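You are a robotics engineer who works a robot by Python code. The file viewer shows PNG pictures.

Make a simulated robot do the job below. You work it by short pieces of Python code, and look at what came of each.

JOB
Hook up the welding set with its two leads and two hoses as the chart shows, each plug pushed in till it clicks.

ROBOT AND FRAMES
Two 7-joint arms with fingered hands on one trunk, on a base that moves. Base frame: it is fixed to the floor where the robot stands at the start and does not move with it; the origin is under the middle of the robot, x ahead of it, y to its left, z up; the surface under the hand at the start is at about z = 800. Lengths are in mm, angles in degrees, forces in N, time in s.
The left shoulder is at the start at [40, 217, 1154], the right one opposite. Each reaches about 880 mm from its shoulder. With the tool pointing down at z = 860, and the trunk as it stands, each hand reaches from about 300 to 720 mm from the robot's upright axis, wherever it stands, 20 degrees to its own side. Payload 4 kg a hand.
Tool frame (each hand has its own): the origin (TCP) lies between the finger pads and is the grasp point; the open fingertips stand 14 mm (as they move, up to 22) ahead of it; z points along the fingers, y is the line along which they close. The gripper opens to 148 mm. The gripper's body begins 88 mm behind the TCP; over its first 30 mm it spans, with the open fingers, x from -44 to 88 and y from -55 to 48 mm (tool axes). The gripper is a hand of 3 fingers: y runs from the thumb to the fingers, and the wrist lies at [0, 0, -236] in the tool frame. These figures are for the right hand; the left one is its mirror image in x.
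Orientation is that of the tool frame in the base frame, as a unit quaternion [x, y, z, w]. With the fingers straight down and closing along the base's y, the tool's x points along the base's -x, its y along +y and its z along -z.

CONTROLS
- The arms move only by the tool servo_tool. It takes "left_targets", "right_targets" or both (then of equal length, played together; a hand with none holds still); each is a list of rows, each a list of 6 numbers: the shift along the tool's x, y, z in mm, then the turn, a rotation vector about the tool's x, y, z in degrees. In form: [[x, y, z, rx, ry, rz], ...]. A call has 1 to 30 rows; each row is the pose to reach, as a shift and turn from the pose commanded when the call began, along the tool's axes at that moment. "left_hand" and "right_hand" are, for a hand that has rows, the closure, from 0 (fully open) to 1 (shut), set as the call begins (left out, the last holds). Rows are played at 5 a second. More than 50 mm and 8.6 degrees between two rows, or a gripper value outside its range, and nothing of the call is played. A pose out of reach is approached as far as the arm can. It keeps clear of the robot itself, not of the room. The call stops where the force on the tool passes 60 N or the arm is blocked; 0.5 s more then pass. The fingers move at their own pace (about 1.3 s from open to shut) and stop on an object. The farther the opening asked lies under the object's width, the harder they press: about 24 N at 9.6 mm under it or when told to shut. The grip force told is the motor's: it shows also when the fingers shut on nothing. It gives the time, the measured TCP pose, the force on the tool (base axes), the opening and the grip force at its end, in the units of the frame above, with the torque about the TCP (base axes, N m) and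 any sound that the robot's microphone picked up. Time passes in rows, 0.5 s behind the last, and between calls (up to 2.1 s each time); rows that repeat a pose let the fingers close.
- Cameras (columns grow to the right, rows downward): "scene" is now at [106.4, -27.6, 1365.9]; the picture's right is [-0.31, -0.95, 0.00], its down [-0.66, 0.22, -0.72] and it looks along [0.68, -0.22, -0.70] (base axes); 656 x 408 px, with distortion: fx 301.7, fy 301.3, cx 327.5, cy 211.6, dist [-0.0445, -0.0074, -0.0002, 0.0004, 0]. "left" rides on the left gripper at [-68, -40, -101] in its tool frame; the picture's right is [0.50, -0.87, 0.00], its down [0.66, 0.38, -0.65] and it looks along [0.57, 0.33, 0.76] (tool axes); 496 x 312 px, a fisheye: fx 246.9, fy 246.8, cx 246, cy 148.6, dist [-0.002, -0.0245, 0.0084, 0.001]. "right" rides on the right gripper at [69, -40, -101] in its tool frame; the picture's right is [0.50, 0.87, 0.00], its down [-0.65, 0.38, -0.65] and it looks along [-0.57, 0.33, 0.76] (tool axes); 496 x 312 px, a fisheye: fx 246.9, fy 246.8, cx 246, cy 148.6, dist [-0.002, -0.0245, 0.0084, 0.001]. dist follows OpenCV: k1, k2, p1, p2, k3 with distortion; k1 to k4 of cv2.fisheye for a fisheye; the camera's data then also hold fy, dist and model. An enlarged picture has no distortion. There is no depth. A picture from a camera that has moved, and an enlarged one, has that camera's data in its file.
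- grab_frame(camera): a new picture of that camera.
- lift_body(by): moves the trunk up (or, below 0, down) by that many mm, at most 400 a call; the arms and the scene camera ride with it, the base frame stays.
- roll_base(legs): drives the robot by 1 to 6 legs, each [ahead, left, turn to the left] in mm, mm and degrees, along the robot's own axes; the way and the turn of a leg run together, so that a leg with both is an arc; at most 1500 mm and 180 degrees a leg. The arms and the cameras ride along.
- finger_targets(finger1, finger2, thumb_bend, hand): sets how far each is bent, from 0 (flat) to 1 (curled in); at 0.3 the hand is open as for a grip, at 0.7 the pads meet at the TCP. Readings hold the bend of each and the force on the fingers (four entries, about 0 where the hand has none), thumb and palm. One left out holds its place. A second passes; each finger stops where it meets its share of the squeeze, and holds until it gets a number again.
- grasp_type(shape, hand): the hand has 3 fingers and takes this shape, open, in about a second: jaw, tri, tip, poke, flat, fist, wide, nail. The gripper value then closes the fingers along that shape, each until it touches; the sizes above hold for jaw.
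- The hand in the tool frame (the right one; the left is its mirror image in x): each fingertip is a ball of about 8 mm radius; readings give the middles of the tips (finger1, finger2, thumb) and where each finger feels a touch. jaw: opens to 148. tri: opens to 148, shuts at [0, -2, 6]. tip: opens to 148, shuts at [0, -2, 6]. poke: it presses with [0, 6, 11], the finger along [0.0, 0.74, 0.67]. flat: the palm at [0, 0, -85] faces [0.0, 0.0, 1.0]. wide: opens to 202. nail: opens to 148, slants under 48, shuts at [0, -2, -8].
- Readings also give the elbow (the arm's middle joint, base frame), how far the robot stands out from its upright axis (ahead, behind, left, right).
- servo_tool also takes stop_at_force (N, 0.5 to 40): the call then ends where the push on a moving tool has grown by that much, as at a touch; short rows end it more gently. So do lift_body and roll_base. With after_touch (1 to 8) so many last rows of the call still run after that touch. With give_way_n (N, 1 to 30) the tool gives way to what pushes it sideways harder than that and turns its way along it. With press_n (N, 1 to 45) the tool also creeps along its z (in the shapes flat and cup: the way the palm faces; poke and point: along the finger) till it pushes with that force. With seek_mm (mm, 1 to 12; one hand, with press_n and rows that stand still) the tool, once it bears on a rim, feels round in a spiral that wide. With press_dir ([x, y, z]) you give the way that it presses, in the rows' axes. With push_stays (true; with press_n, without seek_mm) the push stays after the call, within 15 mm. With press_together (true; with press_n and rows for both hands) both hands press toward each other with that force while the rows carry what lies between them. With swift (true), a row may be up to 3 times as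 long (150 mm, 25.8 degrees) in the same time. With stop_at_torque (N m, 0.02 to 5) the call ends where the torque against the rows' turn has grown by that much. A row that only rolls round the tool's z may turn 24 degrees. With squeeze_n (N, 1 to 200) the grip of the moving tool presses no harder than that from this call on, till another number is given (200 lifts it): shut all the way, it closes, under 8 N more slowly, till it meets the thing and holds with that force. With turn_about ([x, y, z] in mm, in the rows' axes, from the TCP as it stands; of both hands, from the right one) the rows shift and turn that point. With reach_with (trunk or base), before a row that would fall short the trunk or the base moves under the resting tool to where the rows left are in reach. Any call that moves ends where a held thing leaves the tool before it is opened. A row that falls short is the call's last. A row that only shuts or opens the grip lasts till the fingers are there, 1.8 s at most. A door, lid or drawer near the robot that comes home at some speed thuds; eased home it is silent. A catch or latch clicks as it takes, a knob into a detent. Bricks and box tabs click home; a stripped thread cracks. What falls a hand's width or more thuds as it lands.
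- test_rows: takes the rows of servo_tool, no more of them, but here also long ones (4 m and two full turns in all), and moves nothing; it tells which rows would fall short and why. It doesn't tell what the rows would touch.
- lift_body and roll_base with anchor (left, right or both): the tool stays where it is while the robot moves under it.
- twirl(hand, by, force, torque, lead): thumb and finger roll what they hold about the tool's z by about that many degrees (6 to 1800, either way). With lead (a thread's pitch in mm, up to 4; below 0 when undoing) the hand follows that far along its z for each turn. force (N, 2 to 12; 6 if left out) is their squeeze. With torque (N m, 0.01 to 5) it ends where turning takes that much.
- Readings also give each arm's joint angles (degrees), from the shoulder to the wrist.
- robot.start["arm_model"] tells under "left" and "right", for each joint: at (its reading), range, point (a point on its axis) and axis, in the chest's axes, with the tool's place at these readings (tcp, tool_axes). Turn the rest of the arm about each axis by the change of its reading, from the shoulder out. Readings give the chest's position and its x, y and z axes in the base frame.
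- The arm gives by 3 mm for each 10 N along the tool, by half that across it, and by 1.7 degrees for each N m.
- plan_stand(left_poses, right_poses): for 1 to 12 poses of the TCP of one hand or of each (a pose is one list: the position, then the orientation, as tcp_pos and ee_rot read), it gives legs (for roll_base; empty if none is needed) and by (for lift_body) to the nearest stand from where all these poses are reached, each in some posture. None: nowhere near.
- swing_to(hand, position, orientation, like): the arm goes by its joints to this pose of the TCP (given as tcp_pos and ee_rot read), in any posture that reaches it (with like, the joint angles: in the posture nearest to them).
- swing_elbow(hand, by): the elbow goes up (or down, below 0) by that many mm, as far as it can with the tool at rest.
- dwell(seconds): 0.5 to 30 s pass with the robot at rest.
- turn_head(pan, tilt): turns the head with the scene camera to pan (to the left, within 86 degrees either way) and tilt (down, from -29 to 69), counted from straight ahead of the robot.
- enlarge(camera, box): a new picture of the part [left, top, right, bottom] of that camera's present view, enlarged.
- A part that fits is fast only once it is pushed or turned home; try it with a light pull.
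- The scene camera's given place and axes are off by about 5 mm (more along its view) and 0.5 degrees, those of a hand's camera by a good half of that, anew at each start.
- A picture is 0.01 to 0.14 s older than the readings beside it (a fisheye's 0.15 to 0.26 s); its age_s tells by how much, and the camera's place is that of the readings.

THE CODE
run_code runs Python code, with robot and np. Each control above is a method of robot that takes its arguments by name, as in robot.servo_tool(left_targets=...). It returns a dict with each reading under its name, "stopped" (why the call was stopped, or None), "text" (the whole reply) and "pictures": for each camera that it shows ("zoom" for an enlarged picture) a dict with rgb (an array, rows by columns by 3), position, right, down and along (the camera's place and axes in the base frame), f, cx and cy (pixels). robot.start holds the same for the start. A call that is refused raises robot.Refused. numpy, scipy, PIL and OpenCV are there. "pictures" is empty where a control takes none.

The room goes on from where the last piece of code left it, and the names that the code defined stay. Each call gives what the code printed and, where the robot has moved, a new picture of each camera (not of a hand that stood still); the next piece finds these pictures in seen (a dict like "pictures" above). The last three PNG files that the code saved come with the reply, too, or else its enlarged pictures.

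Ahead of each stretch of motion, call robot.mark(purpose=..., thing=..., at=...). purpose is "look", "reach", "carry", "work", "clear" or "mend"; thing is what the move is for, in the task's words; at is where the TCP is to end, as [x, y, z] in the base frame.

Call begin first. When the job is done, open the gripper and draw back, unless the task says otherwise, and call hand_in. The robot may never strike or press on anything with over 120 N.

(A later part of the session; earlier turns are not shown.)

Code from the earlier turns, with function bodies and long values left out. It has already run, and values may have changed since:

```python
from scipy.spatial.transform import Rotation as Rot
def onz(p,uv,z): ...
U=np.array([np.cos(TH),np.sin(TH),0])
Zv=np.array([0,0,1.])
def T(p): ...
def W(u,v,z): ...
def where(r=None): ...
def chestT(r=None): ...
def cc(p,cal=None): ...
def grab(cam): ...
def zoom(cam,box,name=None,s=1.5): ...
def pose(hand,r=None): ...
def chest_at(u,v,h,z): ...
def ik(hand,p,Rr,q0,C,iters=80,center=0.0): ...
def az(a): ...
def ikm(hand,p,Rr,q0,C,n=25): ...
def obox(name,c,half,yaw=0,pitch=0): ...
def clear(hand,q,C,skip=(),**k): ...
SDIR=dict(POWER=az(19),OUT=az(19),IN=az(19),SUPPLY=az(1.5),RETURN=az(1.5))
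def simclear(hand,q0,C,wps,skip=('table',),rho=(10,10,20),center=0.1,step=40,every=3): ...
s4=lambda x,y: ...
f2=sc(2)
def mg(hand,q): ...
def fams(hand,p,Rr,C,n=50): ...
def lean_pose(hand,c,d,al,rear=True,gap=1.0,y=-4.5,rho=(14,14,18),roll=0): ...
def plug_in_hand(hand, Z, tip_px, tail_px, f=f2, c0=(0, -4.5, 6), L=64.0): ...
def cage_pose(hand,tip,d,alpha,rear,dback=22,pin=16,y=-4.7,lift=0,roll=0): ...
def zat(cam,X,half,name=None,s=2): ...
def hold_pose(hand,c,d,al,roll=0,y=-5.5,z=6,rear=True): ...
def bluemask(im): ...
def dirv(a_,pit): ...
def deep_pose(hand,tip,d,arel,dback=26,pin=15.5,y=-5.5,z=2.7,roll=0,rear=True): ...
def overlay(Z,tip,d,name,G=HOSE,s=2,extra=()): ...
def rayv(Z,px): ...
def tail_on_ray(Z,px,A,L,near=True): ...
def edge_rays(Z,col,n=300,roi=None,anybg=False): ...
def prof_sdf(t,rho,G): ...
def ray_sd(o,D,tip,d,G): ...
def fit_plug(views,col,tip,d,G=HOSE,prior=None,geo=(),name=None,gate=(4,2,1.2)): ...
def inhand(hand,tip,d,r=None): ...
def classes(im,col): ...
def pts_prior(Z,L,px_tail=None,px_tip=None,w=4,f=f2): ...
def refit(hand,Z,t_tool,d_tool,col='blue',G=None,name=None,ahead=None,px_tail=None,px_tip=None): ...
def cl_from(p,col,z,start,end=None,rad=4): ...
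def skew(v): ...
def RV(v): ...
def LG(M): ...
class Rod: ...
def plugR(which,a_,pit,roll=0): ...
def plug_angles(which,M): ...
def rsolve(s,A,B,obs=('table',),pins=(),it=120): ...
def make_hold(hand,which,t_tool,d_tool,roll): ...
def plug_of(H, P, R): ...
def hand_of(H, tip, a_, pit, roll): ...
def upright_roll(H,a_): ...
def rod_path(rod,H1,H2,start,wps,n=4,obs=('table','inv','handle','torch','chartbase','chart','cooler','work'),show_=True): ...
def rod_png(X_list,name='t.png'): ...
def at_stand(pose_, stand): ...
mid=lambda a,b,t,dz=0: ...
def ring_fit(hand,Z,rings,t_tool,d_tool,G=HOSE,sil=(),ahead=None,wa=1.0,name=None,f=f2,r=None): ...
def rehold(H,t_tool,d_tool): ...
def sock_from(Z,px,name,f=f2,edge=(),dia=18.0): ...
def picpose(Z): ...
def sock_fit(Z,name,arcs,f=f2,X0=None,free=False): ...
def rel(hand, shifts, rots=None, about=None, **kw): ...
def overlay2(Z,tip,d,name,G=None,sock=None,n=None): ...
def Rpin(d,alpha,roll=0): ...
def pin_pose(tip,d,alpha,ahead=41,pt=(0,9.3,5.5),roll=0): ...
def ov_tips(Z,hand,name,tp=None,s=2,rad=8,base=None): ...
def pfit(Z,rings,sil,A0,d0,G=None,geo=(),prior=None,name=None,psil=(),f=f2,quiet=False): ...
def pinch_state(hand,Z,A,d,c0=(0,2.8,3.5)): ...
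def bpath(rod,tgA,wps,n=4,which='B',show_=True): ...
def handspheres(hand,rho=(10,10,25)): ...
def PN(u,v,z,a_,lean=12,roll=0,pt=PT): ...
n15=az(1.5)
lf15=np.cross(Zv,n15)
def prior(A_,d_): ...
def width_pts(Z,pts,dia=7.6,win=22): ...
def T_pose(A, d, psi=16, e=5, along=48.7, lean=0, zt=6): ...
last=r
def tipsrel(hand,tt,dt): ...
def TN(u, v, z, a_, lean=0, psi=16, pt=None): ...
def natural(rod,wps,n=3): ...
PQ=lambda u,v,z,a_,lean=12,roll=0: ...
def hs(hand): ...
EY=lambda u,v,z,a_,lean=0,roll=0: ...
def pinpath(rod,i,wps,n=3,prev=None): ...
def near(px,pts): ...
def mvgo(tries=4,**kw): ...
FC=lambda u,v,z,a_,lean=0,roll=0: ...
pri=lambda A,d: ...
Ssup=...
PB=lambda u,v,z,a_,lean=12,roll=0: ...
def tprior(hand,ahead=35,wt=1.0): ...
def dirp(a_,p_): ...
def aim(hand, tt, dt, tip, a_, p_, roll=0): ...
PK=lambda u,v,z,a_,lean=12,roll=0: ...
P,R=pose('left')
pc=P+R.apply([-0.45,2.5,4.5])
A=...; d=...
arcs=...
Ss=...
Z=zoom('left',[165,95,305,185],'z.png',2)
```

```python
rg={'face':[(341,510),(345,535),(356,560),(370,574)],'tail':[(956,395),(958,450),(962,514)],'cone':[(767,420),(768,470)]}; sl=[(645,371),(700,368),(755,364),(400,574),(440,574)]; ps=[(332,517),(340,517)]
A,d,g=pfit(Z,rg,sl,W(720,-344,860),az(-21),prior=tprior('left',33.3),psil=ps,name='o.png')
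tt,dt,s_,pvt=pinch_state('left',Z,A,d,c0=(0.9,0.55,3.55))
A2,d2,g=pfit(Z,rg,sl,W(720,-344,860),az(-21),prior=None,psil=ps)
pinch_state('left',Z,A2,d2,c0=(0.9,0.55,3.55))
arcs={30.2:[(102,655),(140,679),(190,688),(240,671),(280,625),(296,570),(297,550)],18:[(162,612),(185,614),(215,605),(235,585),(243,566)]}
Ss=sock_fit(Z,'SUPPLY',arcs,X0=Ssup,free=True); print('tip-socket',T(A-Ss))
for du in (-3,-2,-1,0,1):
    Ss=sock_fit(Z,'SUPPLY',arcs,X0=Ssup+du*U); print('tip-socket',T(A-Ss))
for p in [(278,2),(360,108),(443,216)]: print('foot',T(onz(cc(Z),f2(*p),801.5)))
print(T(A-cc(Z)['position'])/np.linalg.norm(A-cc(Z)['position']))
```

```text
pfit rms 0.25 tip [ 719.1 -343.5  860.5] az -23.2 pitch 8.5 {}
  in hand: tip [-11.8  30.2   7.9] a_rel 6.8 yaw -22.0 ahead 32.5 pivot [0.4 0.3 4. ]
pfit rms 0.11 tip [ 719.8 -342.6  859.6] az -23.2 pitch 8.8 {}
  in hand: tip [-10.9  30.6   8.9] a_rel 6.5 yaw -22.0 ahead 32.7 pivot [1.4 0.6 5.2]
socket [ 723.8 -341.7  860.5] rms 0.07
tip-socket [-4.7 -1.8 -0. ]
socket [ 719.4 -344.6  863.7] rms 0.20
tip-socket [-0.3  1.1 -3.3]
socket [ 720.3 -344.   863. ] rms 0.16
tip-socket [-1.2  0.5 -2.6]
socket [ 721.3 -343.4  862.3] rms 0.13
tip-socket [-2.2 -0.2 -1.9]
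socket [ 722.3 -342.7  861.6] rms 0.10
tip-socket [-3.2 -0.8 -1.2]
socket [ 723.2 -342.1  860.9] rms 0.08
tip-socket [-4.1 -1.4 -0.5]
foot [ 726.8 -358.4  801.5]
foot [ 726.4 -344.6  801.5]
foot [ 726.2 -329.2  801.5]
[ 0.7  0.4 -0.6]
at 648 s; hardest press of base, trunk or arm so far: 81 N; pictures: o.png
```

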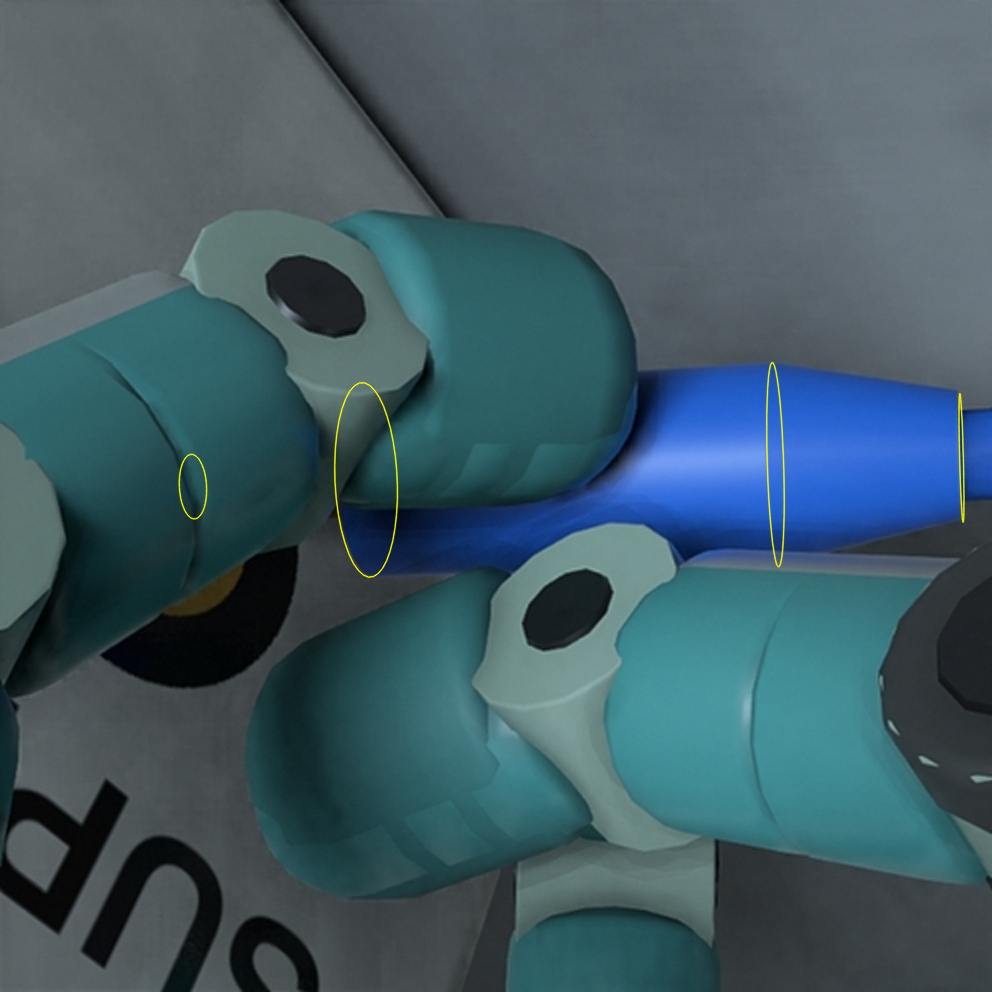

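```python
r=rel('left',[W(0.5,-1.3,0.5),W(1,-2.5,1),W(-1,-2.5,1),W(-2.2,-2.2,2),W(-2.2,-2,3.2),W(-2.2,-2,3.2),W(-2.2,-2,3.2)])
Z=zoom('left',[165,95,305,185],'z.png',2)
```

```text
moved [-1.5 -3.   3.8] | None | heard None | F [-0.4 -0.2 -0.4]
   left bend [0.7, 0.69, 0.88] ff [9.5, 9.3, 0.0, 0.0, 0.1] tips [[-11.3, -1.9, 2.2], [11.7, 5.3, 3.0], [0.7, 18.4, -19.9]] touch [[-7.8, 1.2, 4.1], [6.7, 3.4, 5.5], None] force [-1.7 -0.4 -0.1] tq [  6.5  12.5 -10. ]
at 649 s; hardest press of base, trunk or arm so far: 81 N; pictures: scene, left, z.png
```

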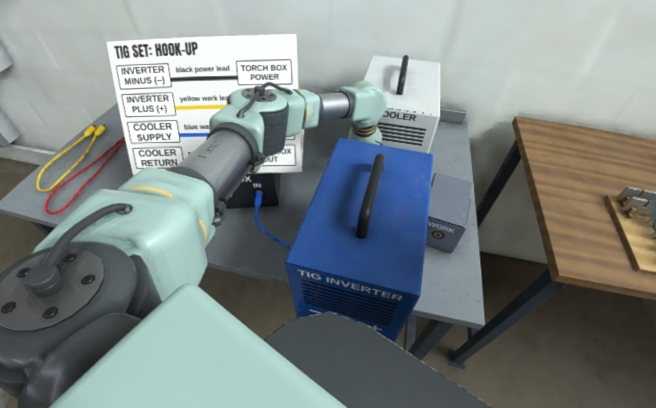

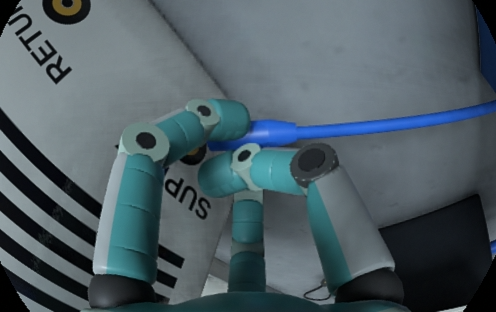

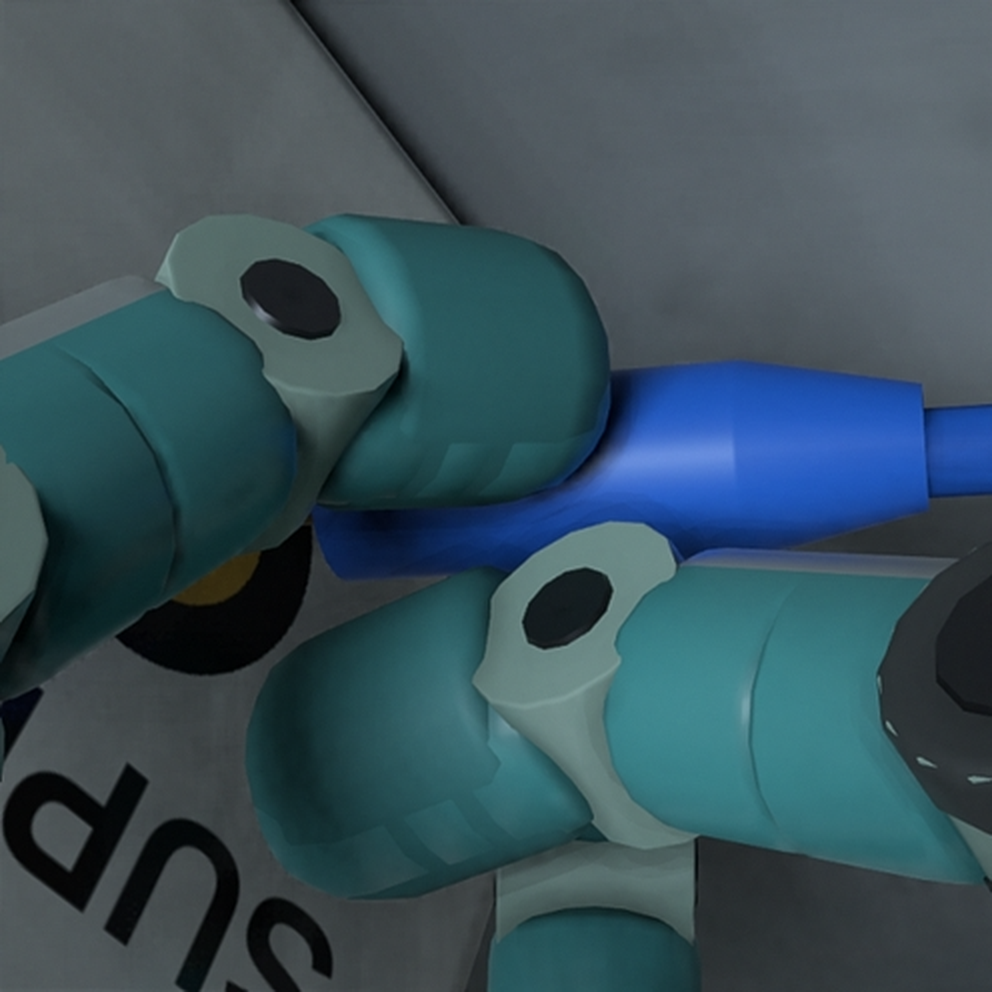

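```python
def tipfit(hand,Z,rg,sl,ps,arcs,sock,X0,A0,d0,dus=(-2,-1,0),ahead=33,name='o.png',G=None):
    tc=np.array(last[hand+'_touch'][:2],float).mean(0)
    A,d,g=pfit(Z,rg,sl,A0,d0,G=G,prior=tprior(hand,ahead),psil=ps,name=name); st=pinch_state(hand,Z,A,d,c0=tc); print('  touch mid',tc)
    Ss=sock_fit(Z,sock,arcs,X0=X0,free=True); n_=SDIR[sock]; l_=np.cross(Zv,n_); B_=np.c_[n_,l_,Zv]; print('   free: tip-socket (in,left,up)',((A-Ss)@B_).round(1))
    for du in dus:
        Ss=sock_fit(Z,sock,arcs,X0=X0+du*n_); print('   tip-socket (in,left,up)',((A-Ss)@B_).round(1))
    return A,d,st
rg={'face':[(314,515),(318,540),(329,565),(342,578)],'tail':[(921,388),(924,450),(929,505)],'cone':[(733,420),(735,470)]}; sl=[(618,371),(670,366),(720,362),(380,578),(430,577)]
arcs={30.2:[(117,637),(150,662),(205,675),(255,659),(292,617),(310,565),(311,535)],18:[(175,600),(200,605),(230,597),(250,578),(260,553)]}
A,d,st=tipfit('left',Z,rg,sl,[],arcs,'SUPPLY',Ssup,W(720,-344,862),az(-21))
```

```text
pfit rms 0.30 tip [ 719.2 -347.2  863.5] az -22.1 pitch 8.4 {}
  in hand: tip [-12.3  32.4   8.2] a_rel 7.1 yaw -21.0 ahead 32.5 pivot [-0.7  2.3  4.2]
  touch mid [-0.5  2.3  4.8]
socket [ 723.8 -342.4  859.5] rms 0.07
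   free: tip-socket (in,left,up) [-4.8 -4.7  4. ]
socket [ 720.4 -344.7  862.1] rms 0.16
   tip-socket (in,left,up) [-1.3 -2.5  1.4]
socket [ 721.3 -344.1  861.4] rms 0.13
   tip-socket (in,left,up) [-2.2 -3.1  2.2]
socket [ 722.3 -343.4  860.6] rms 0.10
   tip-socket (in,left,up) [-3.2 -3.7  2.9]
at 649 s; hardest press of base, trunk or arm so far: 81 N; pictures: o.png
```

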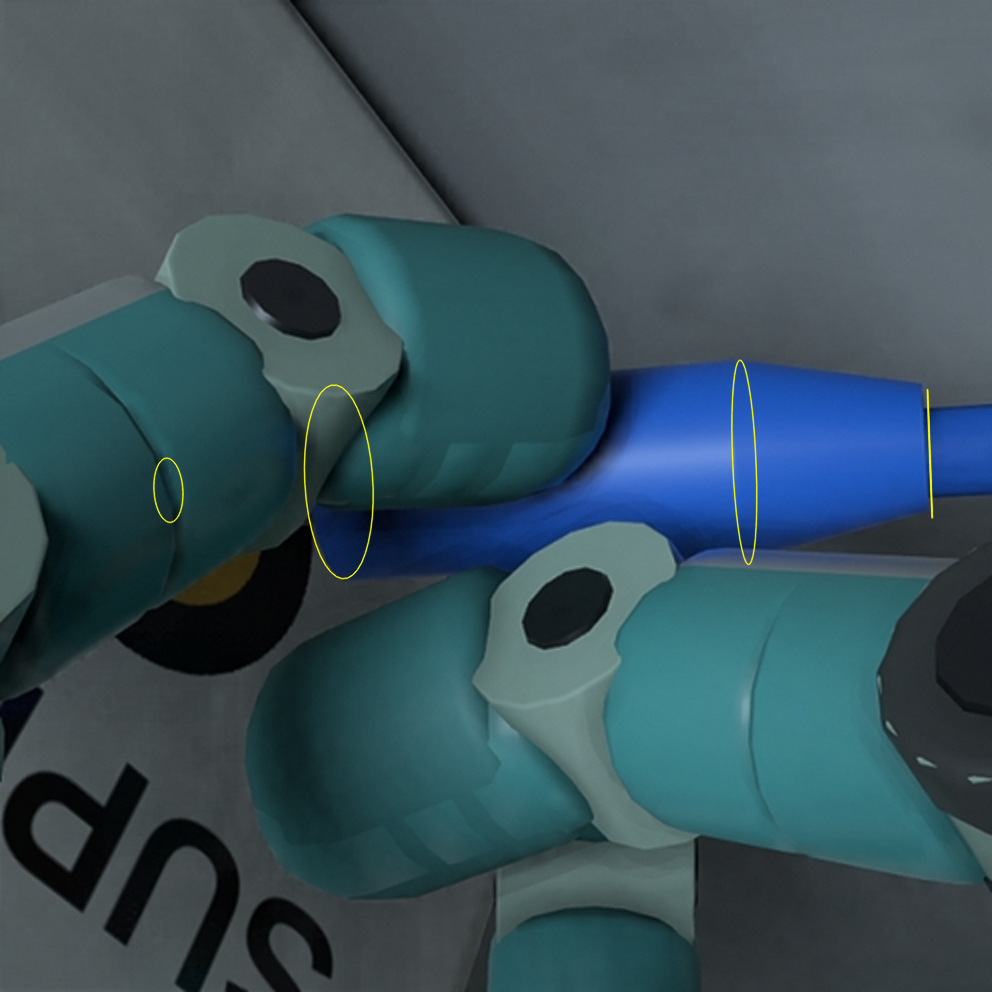

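```python
r=rel('left',[W(-0.5,1.2,-0.6),W(-0.5,2.3,-1.3),W(0.5,2.3,-1.3),W(2,2.3,-1.3),W(3.5,2.1,-1.2),W(5,1.8,-1.1),W(6.5,1.4,-1.0),W(6.5,1.4,-1.0),W(6.5,1.4,-1.0)])
Z=zoom('left',[165,95,305,185],'z.png',2)
```

```text
moved [ 4.2  3.1 -0.2] | None | heard None | F [-3.1  0.3 -0.1]
   left bend [0.7, 0.7, 0.91] ff [10.2, 8.5, 0.0, 0.0, 0.0] tips [[-12.7, -1.0, 2.2], [9.7, 5.0, 2.1], [0.7, 18.4, -19.9]] touch [[-7.8, -0.1, 8.8], [6.6, 3.8, 6.5], None] force [-3.1 -0.   0.1] tq [ 13.1  25.1 -10. ]
at 652 s; hardest press of base, trunk or arm so far: 81 N; pictures: scene, left, z.png
```

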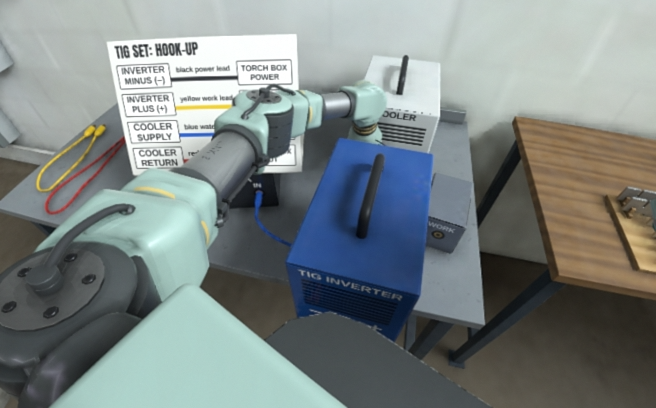

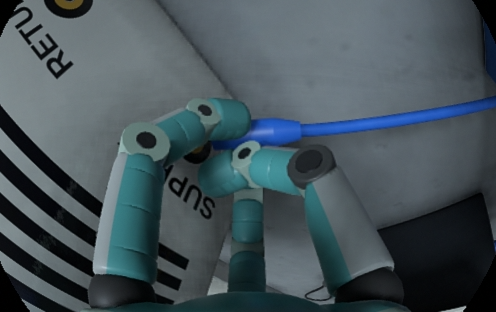

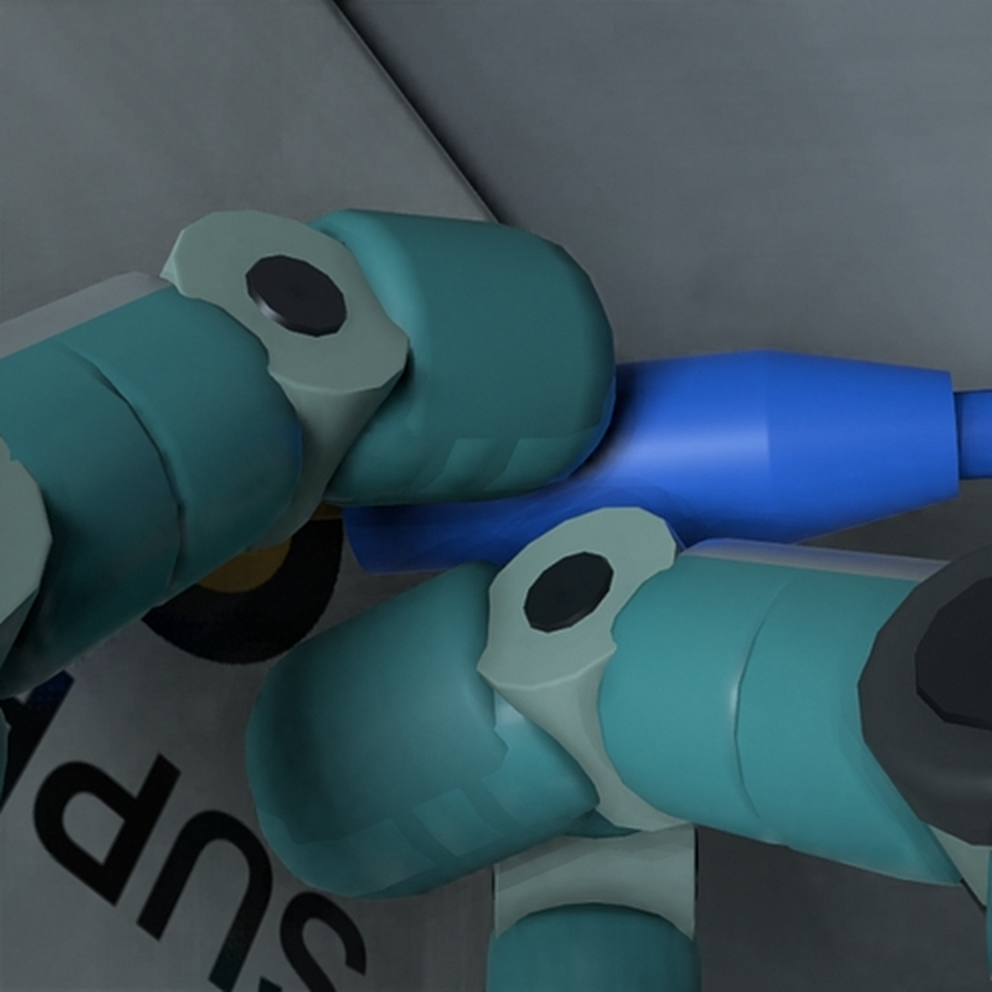

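```python
rg={'face':[(341,510),(346,535),(357,562),(372,575)],'tail':[(950,377),(953,440),(958,490)],'cone':[(768,410),(770,460)]}; sl=[(622,363),(680,357),(750,350),(400,573),(440,571)]
arcs={30.2:[(144,620),(180,648),(238,664),(280,654),(322,612),(340,560),(341,530)],18:[(200,585),(228,593),(262,585),(282,564),(290,540)]}
A,d,st=tipfit('left',Z,rg,sl,[(315,519),(338,518)],arcs,'SUPPLY',Ssup,W(720,-344,862),az(-21),dus=(-2,-1,0,1),ahead=31)
A2,d2,g=pfit(Z,rg,sl,W(720,-344,860),az(-21),prior=None,psil=[(315,519),(338,518)]); pinch_state('left',Z,A2,d2,c0=(-0.6,2,4))
```

```text
pfit rms 0.17 tip [ 722.2 -345.   864.3] az -25.0 pitch 13.5 {}
  in hand: tip [-12.4  30.5   6.3] a_rel 1.6 yaw -23.3 ahead 31.0 pivot [-0.1  2.1  5.4]
  touch mid [-0.6  1.8  7.7]
socket [ 725.4 -340.2  858.6] rms 0.07
   free: tip-socket (in,left,up) [-3.3 -4.7  5.7]
socket [ 720.4 -343.7  862.5] rms 0.22
   tip-socket (in,left,up) [ 1.8 -1.4  1.8]
socket [ 721.3 -343.   861.7] rms 0.18
   tip-socket (in,left,up) [ 0.8 -2.   2.6]
socket [ 722.3 -342.3  861. ] rms 0.15
   tip-socket (in,left,up) [-0.1 -2.7  3.3]
socket [ 723.2 -341.7  860.3] rms 0.12
   tip-socket (in,left,up) [-1.1 -3.3  4. ]
pfit rms 0.13 tip [ 722.7 -344.3  863.5] az -24.6 pitch 13.0 {}
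  in hand: tip [-11.7  30.8   7.2] a_rel 2.2 yaw -22.9 ahead 30.9 pivot [0.4 2.3 6. ]
at 652 s; hardest press of base, trunk or arm so far: 81 N; pictures: o.png
```

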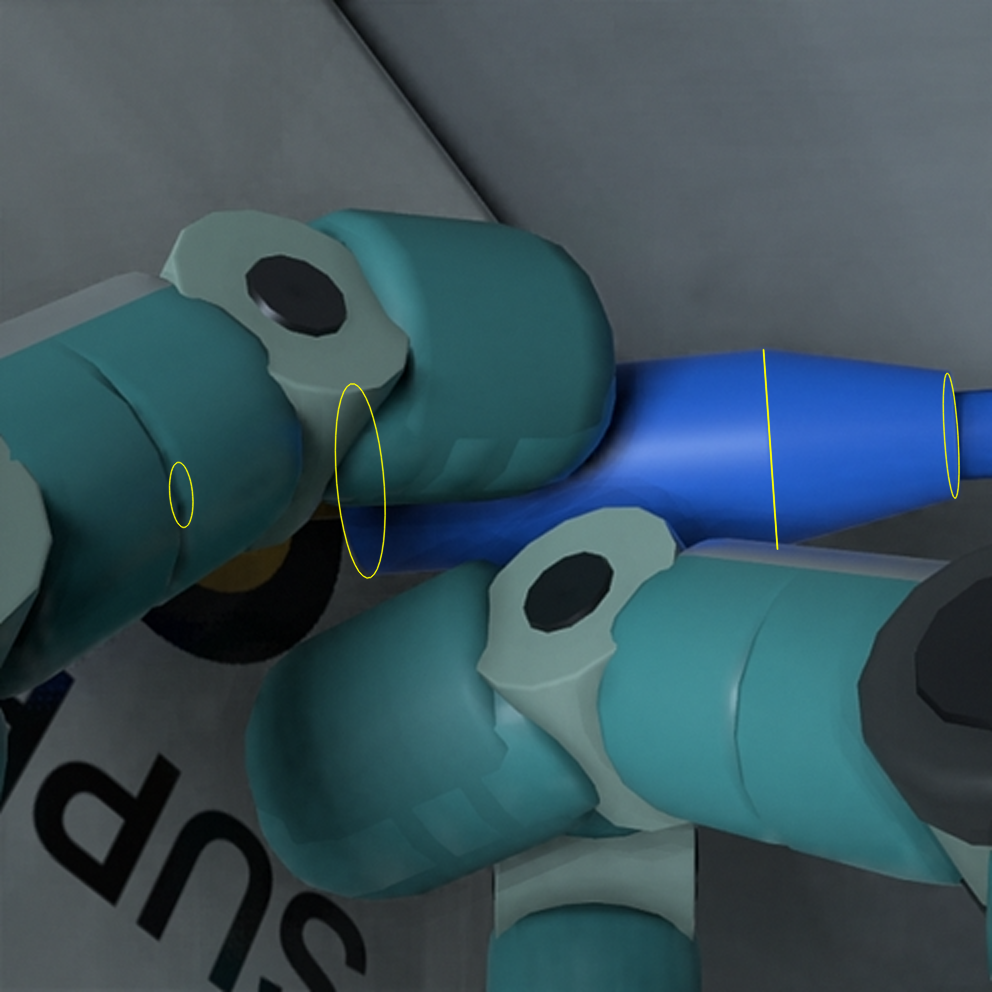

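```python
def arc(a0,p0,a1,p1,L,adv,n):
    d0=dirp(a0,p0); return [-L*(dirp(a0+(a1-a0)*t,p0+(p1-p0)*t)-d0)+adv*t for t in np.arange(1,n+1)/n]
rows=arc(-25,13,-9,6.5,31,2.2*n15,6)
r=rel('left',rows+[rows[-1]]*2)
Z=zoom('left',[165,95,305,185],'z.png',2)
```

```text
moved [ 1.7 -4.9  3.1] | None | heard None | F [-2.6  2.7 -1.3]
   left bend [0.71, 0.7, 0.9] ff [7.8, 10.0, 0.0, 0.0, 0.1] tips [[-12.5, -0.6, 1.1], [10.8, 3.0, 2.3], [0.7, 18.4, -19.9]] touch [[-6.6, 0.9, 8.8], [6.7, 3.8, 8.1], None] force [-2.8  1.7 -1.7] tq [57.7 49.7 50. ]
at 653 s; hardest press of base, trunk or arm so far: 81 N; pictures: scene, left, z.png
```

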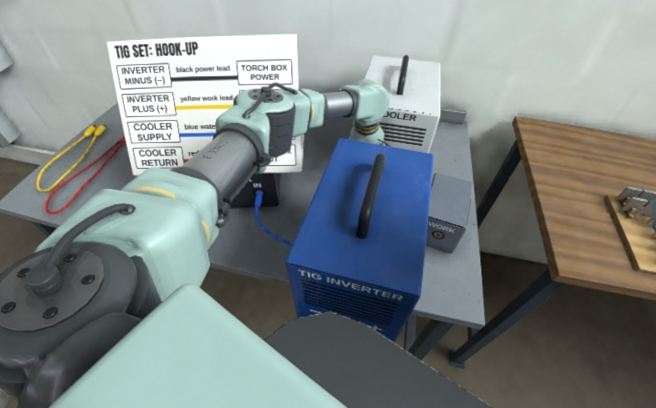

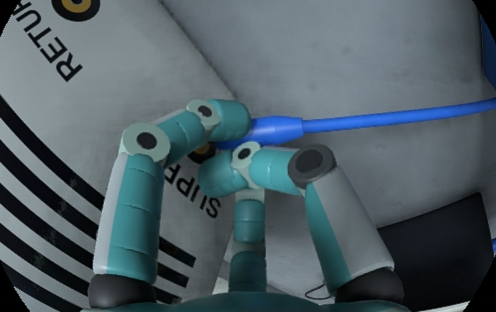

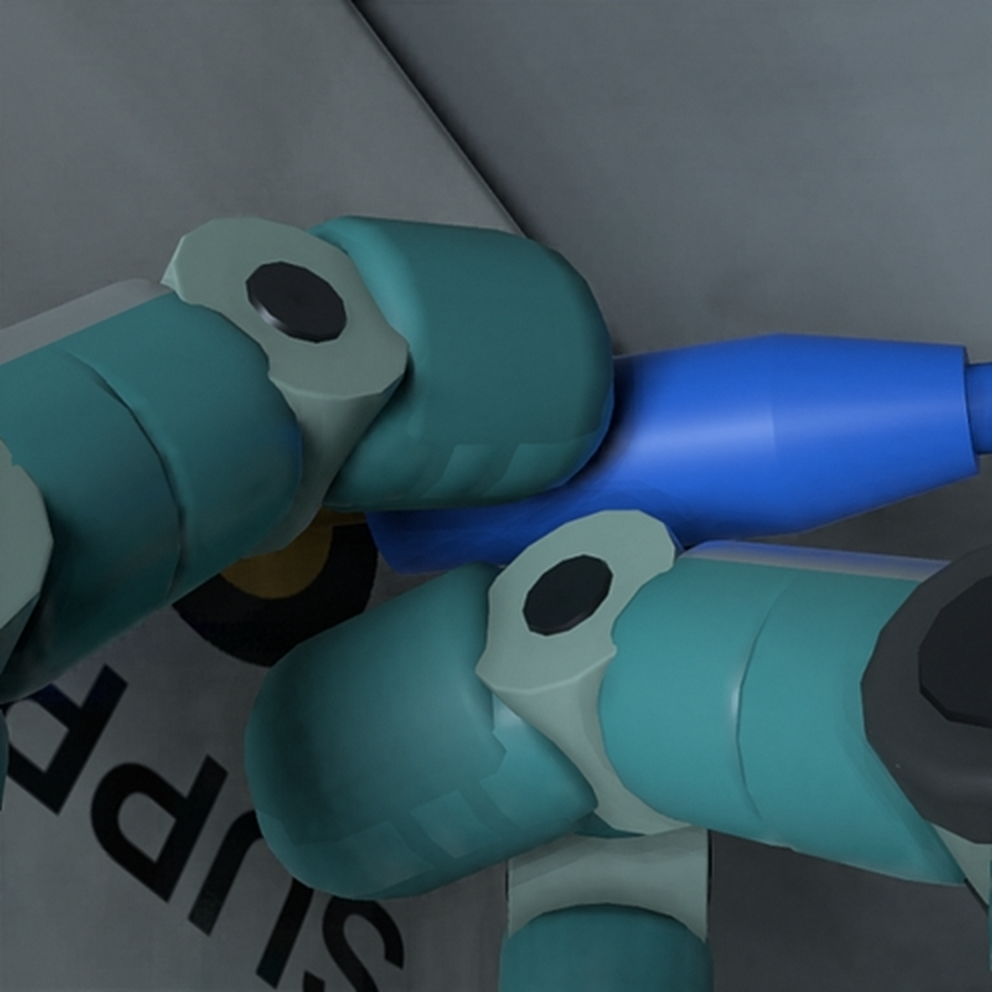

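```python
rg={'face':[(366,515),(372,540),(384,562),(398,574)],'tail':[(964,350),(969,410),(976,466)],'cone':[(772,400),(776,450)]}; sl=[(620,355),(690,345),(760,335),(420,571),(450,567)]; ps=[(335,526),(362,523)]
arcs={30.2:[(174,606),(205,643),(250,664),(365,607),(377,560)],18:[(220,572),(245,593),(272,599),(305,588),(327,560),(333,532)]}
A,d,st=tipfit('left',Z,rg,sl,ps,arcs,'SUPPLY',Ssup,W(722,-344,862),az(-15),dus=(-2,-1,0,1,2),ahead=31)
A2,d2,g=pfit(Z,rg,sl,W(720,-344,860),az(-21),prior=None,psil=ps); pinch_state('left',Z,A2,d2,c0=(-0.6,2,4))
```

```text
pfit rms 0.23 tip [ 723.  -344.9  862.9] az -16.2 pitch 8.1 {}
  in hand: tip [-7.4 30.  10.3] a_rel 7.8 yaw -15.2 ahead 28.6 pivot [0.1 2.7 6.5]
  touch mid [0.1 2.4 8.4]
socket [ 724.1 -341.8  859.3] rms 0.11
   free: tip-socket (in,left,up) [-1.2 -3.1  3.6]
socket [ 720.3 -344.5  862.3] rms 0.19
   tip-socket (in,left,up) [ 2.6 -0.5  0.6]
socket [ 721.3 -343.8  861.5] rms 0.16
   tip-socket (in,left,up) [ 1.6 -1.1  1.4]
socket [ 722.3 -343.1  860.8] rms 0.13
   tip-socket (in,left,up) [ 0.7 -1.8  2.1]
socket [ 723.2 -342.4  860. ] rms 0.11
   tip-socket (in,left,up) [-0.3 -2.5  2.9]
socket [ 724.2 -341.7  859.3] rms 0.11
   tip-socket (in,left,up) [-1.3 -3.2  3.6]
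pfit rms 0.18 tip [ 723.5 -344.7  862.7] az -17.1 pitch 9.4 {}
  in hand: tip [-7.1 30.4 10.7] a_rel 6.4 yaw -16.1 ahead 29.7 pivot [1.1 2.1 7.4]
at 653 s; hardest press of base, trunk or arm so far: 81 N; pictures: o.png
```

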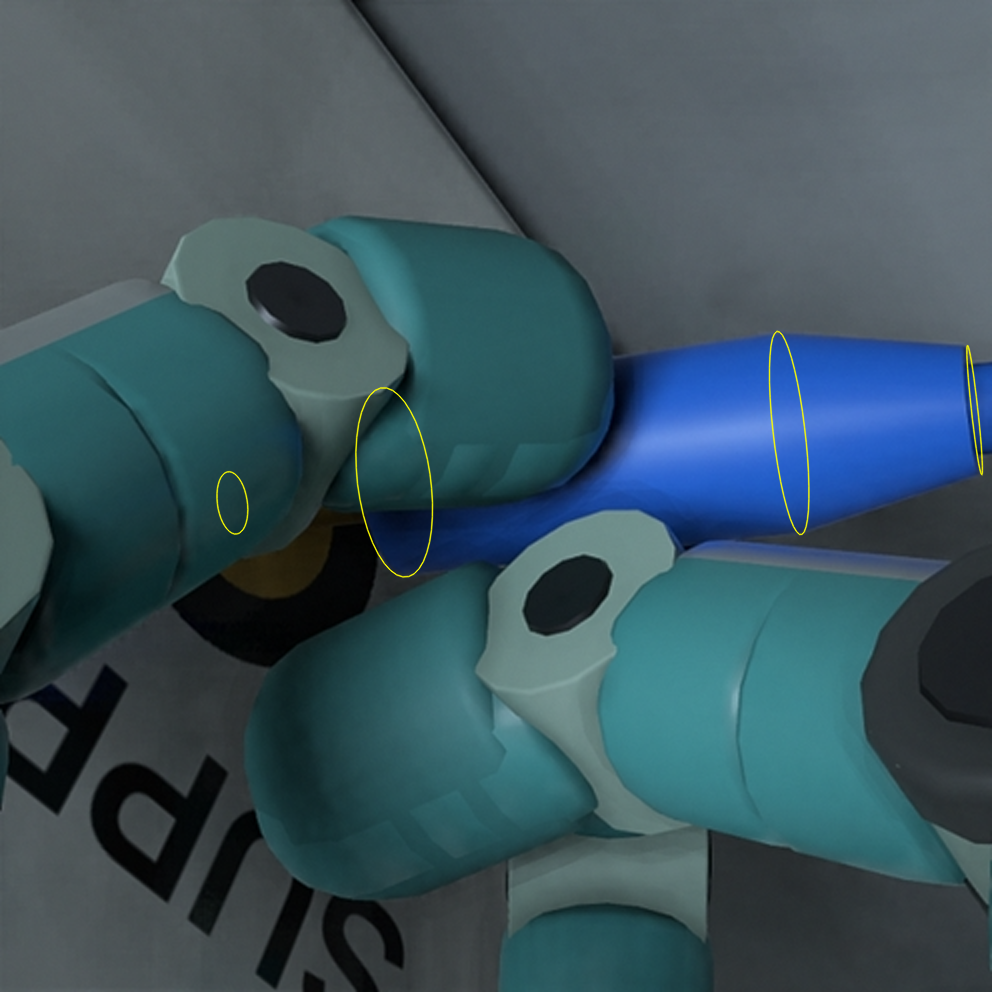

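```python
P,R=pose('left'); pc=P+R.apply([0.1,2.5,6.0])
n=6; rows=arc(-16.5,8.5,-1,5,29,1.2*n15,n); rots=[(6*Zv-3.0*lf15)*t for t in np.arange(1,n+1)/n]
print('check lean sign',T((Rot.from_rotvec(np.radians(-3*lf15))*R).apply([0,0,1]))-T(R.apply([0,0,1])), (Rot.from_rotvec(np.radians(-3*lf15))*R).apply([0,0,1])@U-R.apply([0,0,1])@U)
r=rel('left',rows+[rows[-1]],rots+[rots[-1]],about=pc)
Z=zoom('left',[165,95,305,185],'z.png',2)
```

```text
check lean sign [0. 0. 0.] 0.04967552194814312
moved [-0.8 -9.5  1.5] | stopped in row 7 (left hand): the held thing left the tool; the commanded pose is now the measured one | heard None | F [ 0.6 -0.1  0.8]
   left bend [0.73, 0.72, 0.89] ff [0.0, 0.1, 0.0, 0.1, 0.0] tips [[-4.7, 1.3, -1.2], [5.9, 3.7, 0.1], [-0.4, 19.2, -22.1]] touch None force [ 0.6 -0.1  0.8] tq [ 25.1 -13.1   0. ]
at 655 s; hardest press of base, trunk or arm so far: 81 N; pictures: scene, left, z.png
```

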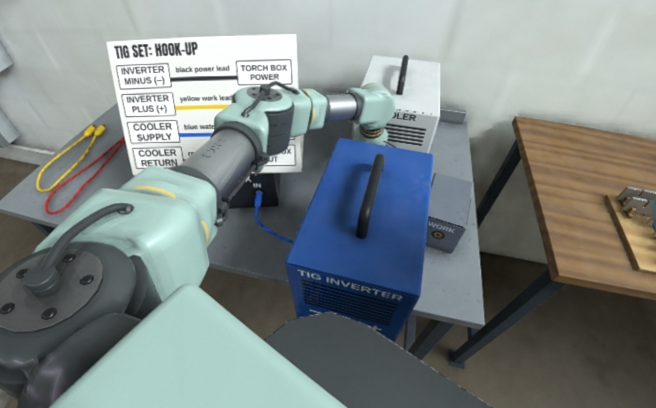

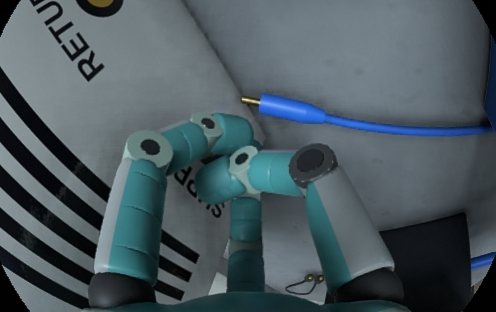

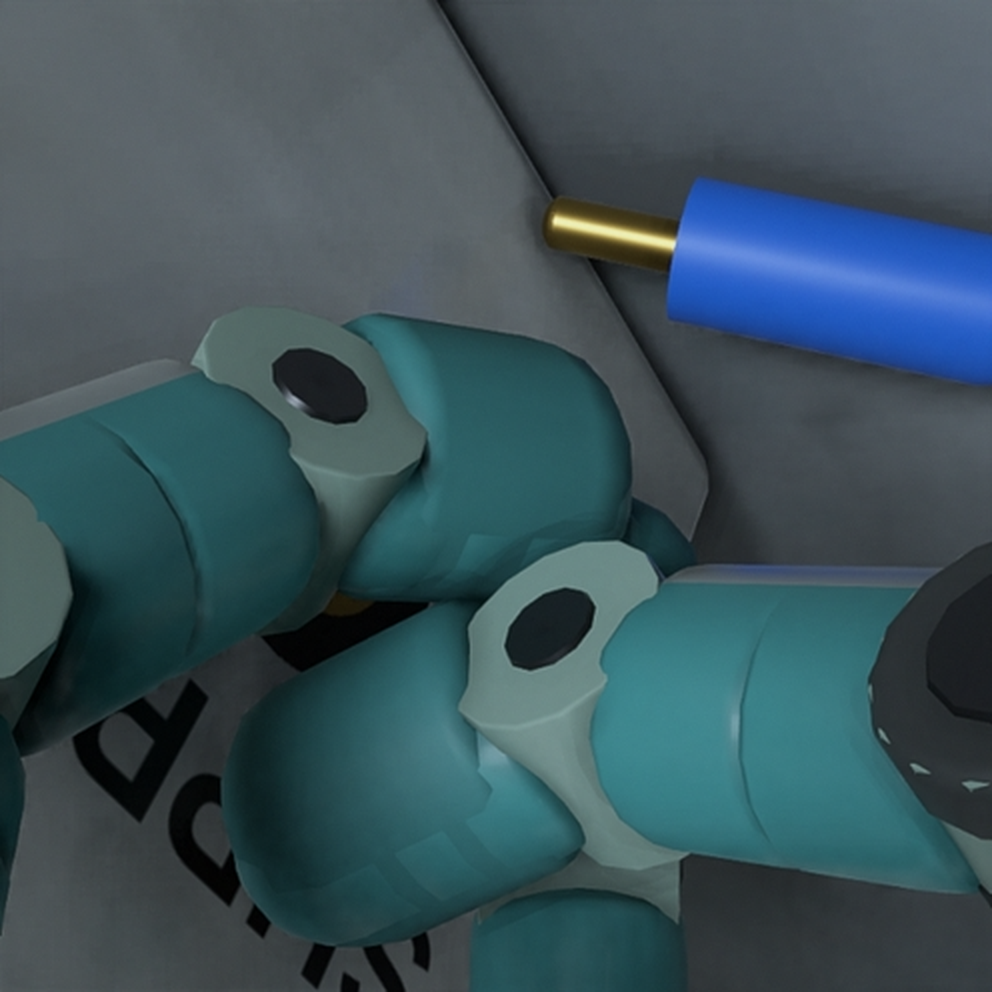

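```python
Zs=zoom('scene',[330,40,490,200],'s.png',2)
Lp=grab('left'); ql=cc(Lp)
for p in [(243,99),(262,103),(326,117),(380,128),(440,132),(490,130)]: print(p,T(onz(ql,p,809)).round())
print(pose('right'),last['right_joint angles'],last['right_fingertips'])
```

```text
(243, 99) [ 722. -336.  809.]
(262, 103) [ 709. -329.  809.]
(326, 117) [ 665. -307.  809.]
(380, 128) [ 626. -290.  809.]
(440, 132) [ 576. -280.  809.]
(490, 130) [ 527. -277.  809.]
(array([  53. , -786.9, 1197.3]), Rotation.from_matrix(array([[-0.2,  1. ,  0.2],
                            [ 0.9,  0.3, -0.3],
                            [-0.4,  0.1, -0.9]]))) [112.1, 34.5, -80.6, 118.4, -134.7, 134.4, 160.3] [[4.7, 2.4, 5.9], [-4.6, 3.0, 6.4], [-0.1, -7.1, 5.4]]
at 655 s; hardest press of base, trunk or arm so far: 81 N; pictures: s.png
```

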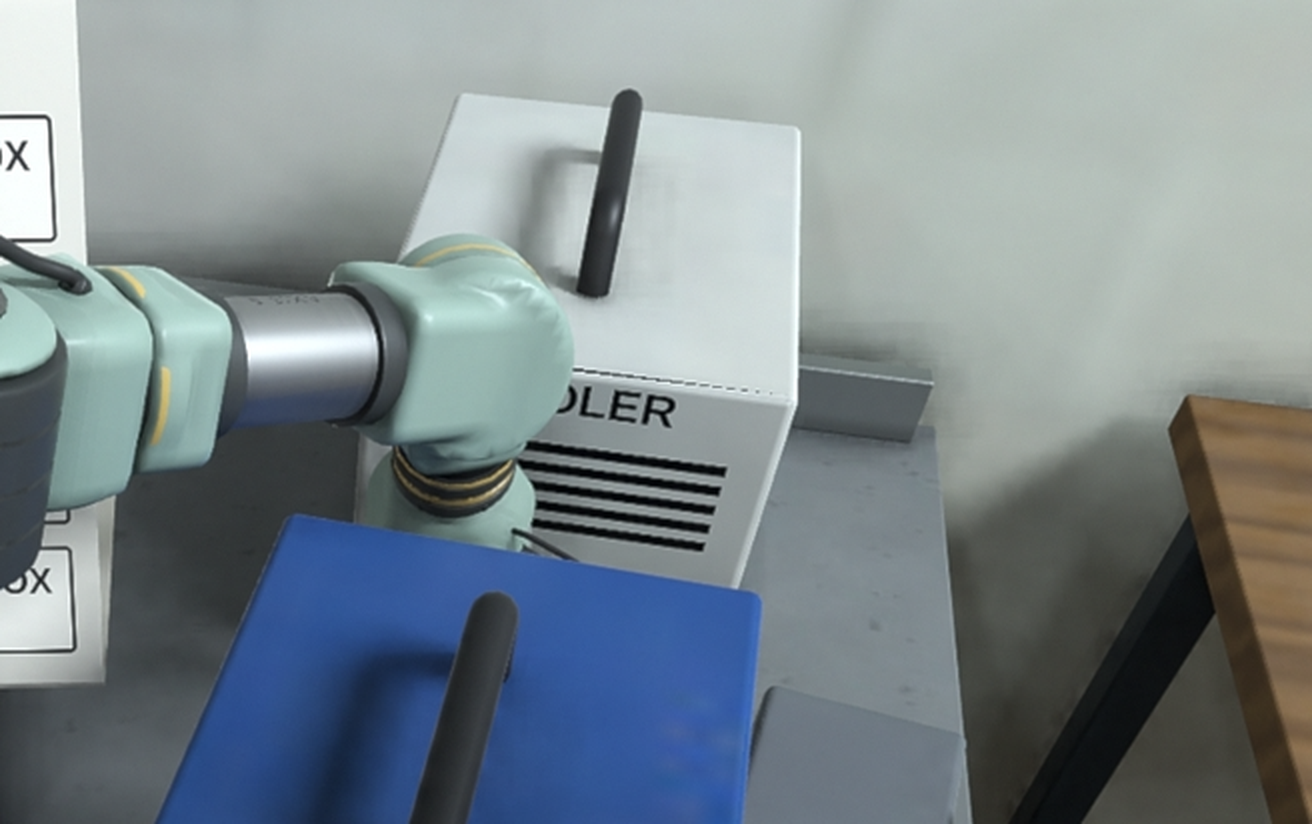

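```python
qs=cc(Zs)
for nm,p,z in [('RL',(460,95),1020),('RR',(800,128),1020),('FR',(797,402),1020),('F',(575,372),1020),('post',(593,288),1020),('rail',(800,428),801.5),('rail',(912,441),801.5),('invBL',(290,515),1050),('invBR',(760,593),1050)]: print(nm,T(onz(qs,f2(*p),z)))
C=chestT(last)
def Rz(zdir,roll):
    z=np.array(zdir,float); z/=np.linalg.norm(z); x=np.cross(Zv,z); x/=np.linalg.norm(x); y=np.cross(z,x)
    return Rot.from_matrix(np.c_[x,y,z])*Rot.from_rotvec([0,0,np.radians(roll)])
qR=np.array(last['right_joint angles'],float)
for a_,p_ in [(30,-20),(40,-20),(35,-35),(50,-15),(60,-10)]:
  for roll in (-120,-60,0,60,120,180):
    Rr=Rz(dirp(a_,p_),roll); p=W(745,-514,985)
    q,m=ikm('right',p,Rr,qR,C)
    print(a_,p_,roll,m,q.round(),clear('right',q,C,rho=(8,8,8))[:2] if m>=0 else '')
```

```text
RL [1034.6 -282.7 1020. ]
RR [1042.  -497.5 1020. ]
FR [ 724.7 -507.3 1020. ]
F [ 723.1 -397.6 1020. ]
post [ 809.7 -396.2 1020. ]
rail [1062.9 -557.1  801.5]
rail [1067.4 -636.9  801.5]
invBL [ 528.5 -296.8 1050. ]
invBR [ 528.4 -491.8 1050. ]
30 -20 -120 -1 [  81.  -17. -142.   18. -126.  -19.  145.] 
30 -20 -60 -1 [ 70. -17. -51.  14. -86.  25.  50.] 
30 -20 0 -1 [ 69. -17. -45.  17. -97.  26. 114.] 
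30 -20 60 -1 [  73.  -21.  -24.    4. -102.   28.  158.] 
30 -20 120 -1 [  71.  -22.   41.   12. -163.   34.  171.] 
30 -20 180 -1 [  80.  -19. -142.   14. -129.  -21.   92.] 
40 -20 -120 -1 [  78.  -19. -146.    5. -129.  -37.  161.] 
40 -20 -60 -1 [ 69. -15. -47.  17. -86.  36.  39.] 
40 -20 0 -1 [ 68. -17. -37.  16. -98.  38.  99.] 
40 -20 60 -1 [  71.  -18.  -29.   10. -101.   38.  153.] 
40 -20 120 -1 [  75.  -21.   21.    3. -145.   40.  171.] 
40 -20 180 -1 [  77.  -19. -137.    3. -142.  -37.  102.] 
35 -35 -120 -1 [ 76. -16. -73.  16. -90.  37.   8.] 
35 -35 -60 -1 [  75.  -15.  -67.   19. -100.   37.   72.] 
35 -35 0 -1 [  77.  -22.  -47.    4. -108.   40.  117.] 
35 -35 60 -1 [  72.  -19.  -31.   17. -136.   45.  171.] 
35 -35 120 -1 [  74.  -22.   10.   12. -163.   45.  171.] 
35 -35 180 -1 [  83.  -21. -146.    8. -159.  -35.  131.] 
50 -15 -120 -1 [  82.  -14. -143.   18. -118.  -42.  144.] 
50 -15 -60 -1 [ 68. -14. -43.  16. -81.  46.  22.] 
50 -15 0 -1 [ 67. -13. -35.  20. -93.  46.  87.] 
50 -15 60 -1 [  68.  -16.  -23.   14. -103.   49.  142.] 
50 -15 120 -1 [  69.  -18.  -14.   12. -112.   51.  171.] 
50 -15 180 -1 [  72.  -16.  -19.   10. -111.   52.  171.] 
60 -10 -120 -1 [  76.  -14. -132.    6. -130.  -57.  152.] 
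60 -10 -60 -1 [ 67. -11. -44.  20. -77.  53.  16.] 
60 -10 0 -1 [ 66. -12. -33.  20. -90.  55.  77.] 
60 -10 60 -1 [ 66. -13. -27.  20. -97.  56. 137.] 
60 -10 120 -1 [ 67. -14. -25.  16. -99.  59. 171.] 
60 -10 180 -1 [ 72. -15. -30.  10. -95.  60. 171.]
at 655 s; hardest press of base, trunk or arm so far: 81 N; pictures: none, as the robot has not moved
```

```python
def set_cool(c,yaw):
    obox('cooler',(c[0],c[1],911),(157,108,109),yaw); obox('chandle',(c[0],c[1],1046),(85,11,26),yaw)
set_cool((880,-394),1.5)
cz=last['chest position'][2]; print(cz,where())
qL=np.array(last['left_joint angles'],float)
for h_ in (8,14,20):
    Cn=chest_at(-90,-431,h_,cz)
    for a_,p_ in [(45,-20),(55,-18),(62,-15)]:
        out=[]
        for roll in (-60,0,60,120):
            Rr=Rz(dirp(a_,p_),roll); q,m=ikm('right',W(745,-520,975),Rr,[70,-15,-45,40,-90,45,90+roll],Cn)
            out.append((roll,m,q.round().astype(int).tolist(),clear('right',q,Cn,rho=(8,8,8),skip=('cooler',))[0][:2] if m>=0 else ''))
        print(h_,a_,p_,[o for o in out if o[1]>=0])
```

```text
1234.6 (array([ -90.1, -431.5]), -19.5)
8 45 -20 [(-60, 47, [68, 24, -69, 32, -50, 36, 33], (18, 'work')), (0, 47, [69, 24, -72, 32, -47, 35, 93], (47, 'work')), (60, 31, [74, 25, -95, 32, -14, 32, 141], (64, 'work'))]
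8 55 -18 []
8 62 -15 []
14 45 -20 [(-60, 59, [63, 36, -66, 47, -57, 29, 45], (18, 'work')), (0, 60, [66, 37, -74, 47, -45, 27, 100], (47, 'work'))]
14 55 -18 [(-60, 45, [68, 22, -33, 11, -81, 65, 10], (31, 'work')), (0, 45, [68, 22, -33, 11, -82, 65, 70], (44, 'work')), (60, 42, [68, 22, -33, 11, -82, 65, 130], (64, 'work'))]
14 62 -15 []
20 45 -20 [(-60, 69, [58, 46, -61, 56, -62, 26, 54], (18, 'work')), (0, 70, [64, 48, -77, 56, -38, 21, 102], (47, 'work'))]
20 55 -18 [(-60, 64, [61, 41, -60, 38, -49, 48, 22], (31, 'work')), (0, 64, [61, 41, -60, 38, -49, 48, 82], (43, 'work')), (60, 44, [71, 43, -94, 38, -10, 45, 128], (64, 'work'))]
20 62 -15 []
at 655 s; hardest press of base, trunk or arm so far: 81 N; pictures: none, as the robot has not moved
```

```python
C0=chestT(last); C1=chest_at(-90,-431,20,cz)
Lup=[PN(662,-325,885,-2,16),PN(648,-300,985,-14,16),PN(596,-275,1042,-16,20),PN(560,-255,1050,-16,25)]
qL1=simclear('left',qL,C0,Lup,rho=(10,10,-1),every=0)
q=qL1
for h_ in np.linspace(-19.5,20,5):
    Cn=chest_at(-90,-431,h_,cz); q,e=ik('left',*Lup[-1],q,Cn,center=.1); print(round(h_),round(e),q.round(),round(mg('left',q)),clear('left',q,Cn,rho=(10,10,-1))[:2])
Rp=Rz(dirp(52,-18),-30); pre=W(735,-562,985)
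Mx=C0@np.linalg.inv(C1); pre0=(Mx[:3,:3]@pre+Mx[:3,3],Rot.from_matrix(Mx[:3,:3])*Rp); print(T(pre0[0]))
qR1=simclear('right',qR,C0,[pre0],rho=(8,8,8),every=2)
print([ (o[0].round(),o[1]) for o in fams('right',*pre0,C0)])
```

```text
worst (19, 'inv', 'cam', 3)
-20 0 [ 96.  65. -93. 106. 101. -89.  73.] 38 [(27, 'inv', 'finger'), (41, 'chart', 'finger')]
-10 0 [ 95.  50. -92.  97. 102. -86.  69.] 47 [(27, 'inv', 'finger'), (41, 'chart', 'finger')]
0 0 [ 94.  35. -91.  87. 102. -85.  63.] 56 [(27, 'inv', 'finger'), (41, 'chart', 'finger')]
10 0 [ 92.  20. -89.  75. 104. -84.  55.] 43 [(27, 'inv', 'finger'), (41, 'chart', 'finger')]
20 0 [ 91.   5. -87.  61. 105. -83.  45.] 28 [(27, 'inv', 'finger'), (41, 'chart', 'finger')]
[  458.5 -1058.6   981.7]
0 tcp [ 291. -747. 1192.] err 0 q [ 109.   37.  -79.  120. -137.  133.  159.] mg 13 elb [  82. -930. 1342.] [(251, 'inv', 'finger'), (301, 'handle', 'finger')]
2 tcp [ 321. -802. 1155.] err 0 q [  97.   48.  -73.  121. -143.  118.  157.] mg 15 elb [  38. -972. 1276.] [(280, 'inv', 'finger'), (331, 'work', 'finger')]
4 tcp [ 351. -858. 1117.] err 0 q [  82.   56.  -65.  118. -143.   98.  154.] mg 18 elb [ -11. -994. 1216.] [(321, 'inv', 'finger'), (330, 'work', 'finger')]
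6 tcp [ 381. -914. 1079.] err 0 q [  67.   61.  -57.  109. -137.   73.  149.] mg 23 elb [ -50. -999. 1173.] [(340, 'work', 'finger'), (370, 'inv', 'finger')]
8 tcp [ 410. -969. 1042.] err 0 q [  56.   61.  -52.   94. -120.   49.  136.] mg 36 elb [ -62. -994. 1139.] [(361, 'work', 'finger'), (374, 'inv', 'upper')]
10 tcp [  440. -1025.  1004.] err 0 q [ 50.  53. -44.  70. -87.  40.  96.] mg 68 elb [ -37. -975. 1100.] [(363, 'inv', 'upper'), (394, 'work', 'finger')]
12 tcp [  458. -1059.   982.] err 0 q [ 51.  44. -36.  48. -74.  51.  64.] mg 46 elb [   9. -950. 1081.] [(349, 'inv', 'upper'), (419, 'work', 'finger')]
worst (251, 'inv', 'finger', 0)
[(array([ 57.,  48., -56.,  48., -51.,  43.,  59.]), 71), (array([ 46.,  31.,   4.,  48., 101., -71., -79.]), 54), (array([ 78.,  11., 109.,  48., 127., 104.,   8.]), 34), (array([  82.,   49., -119.,   48., -138.,  -42., -135.]), 26)]
at 655 s; hardest press of base, trunk or arm so far: 81 N; pictures: none, as the robot has not moved
```

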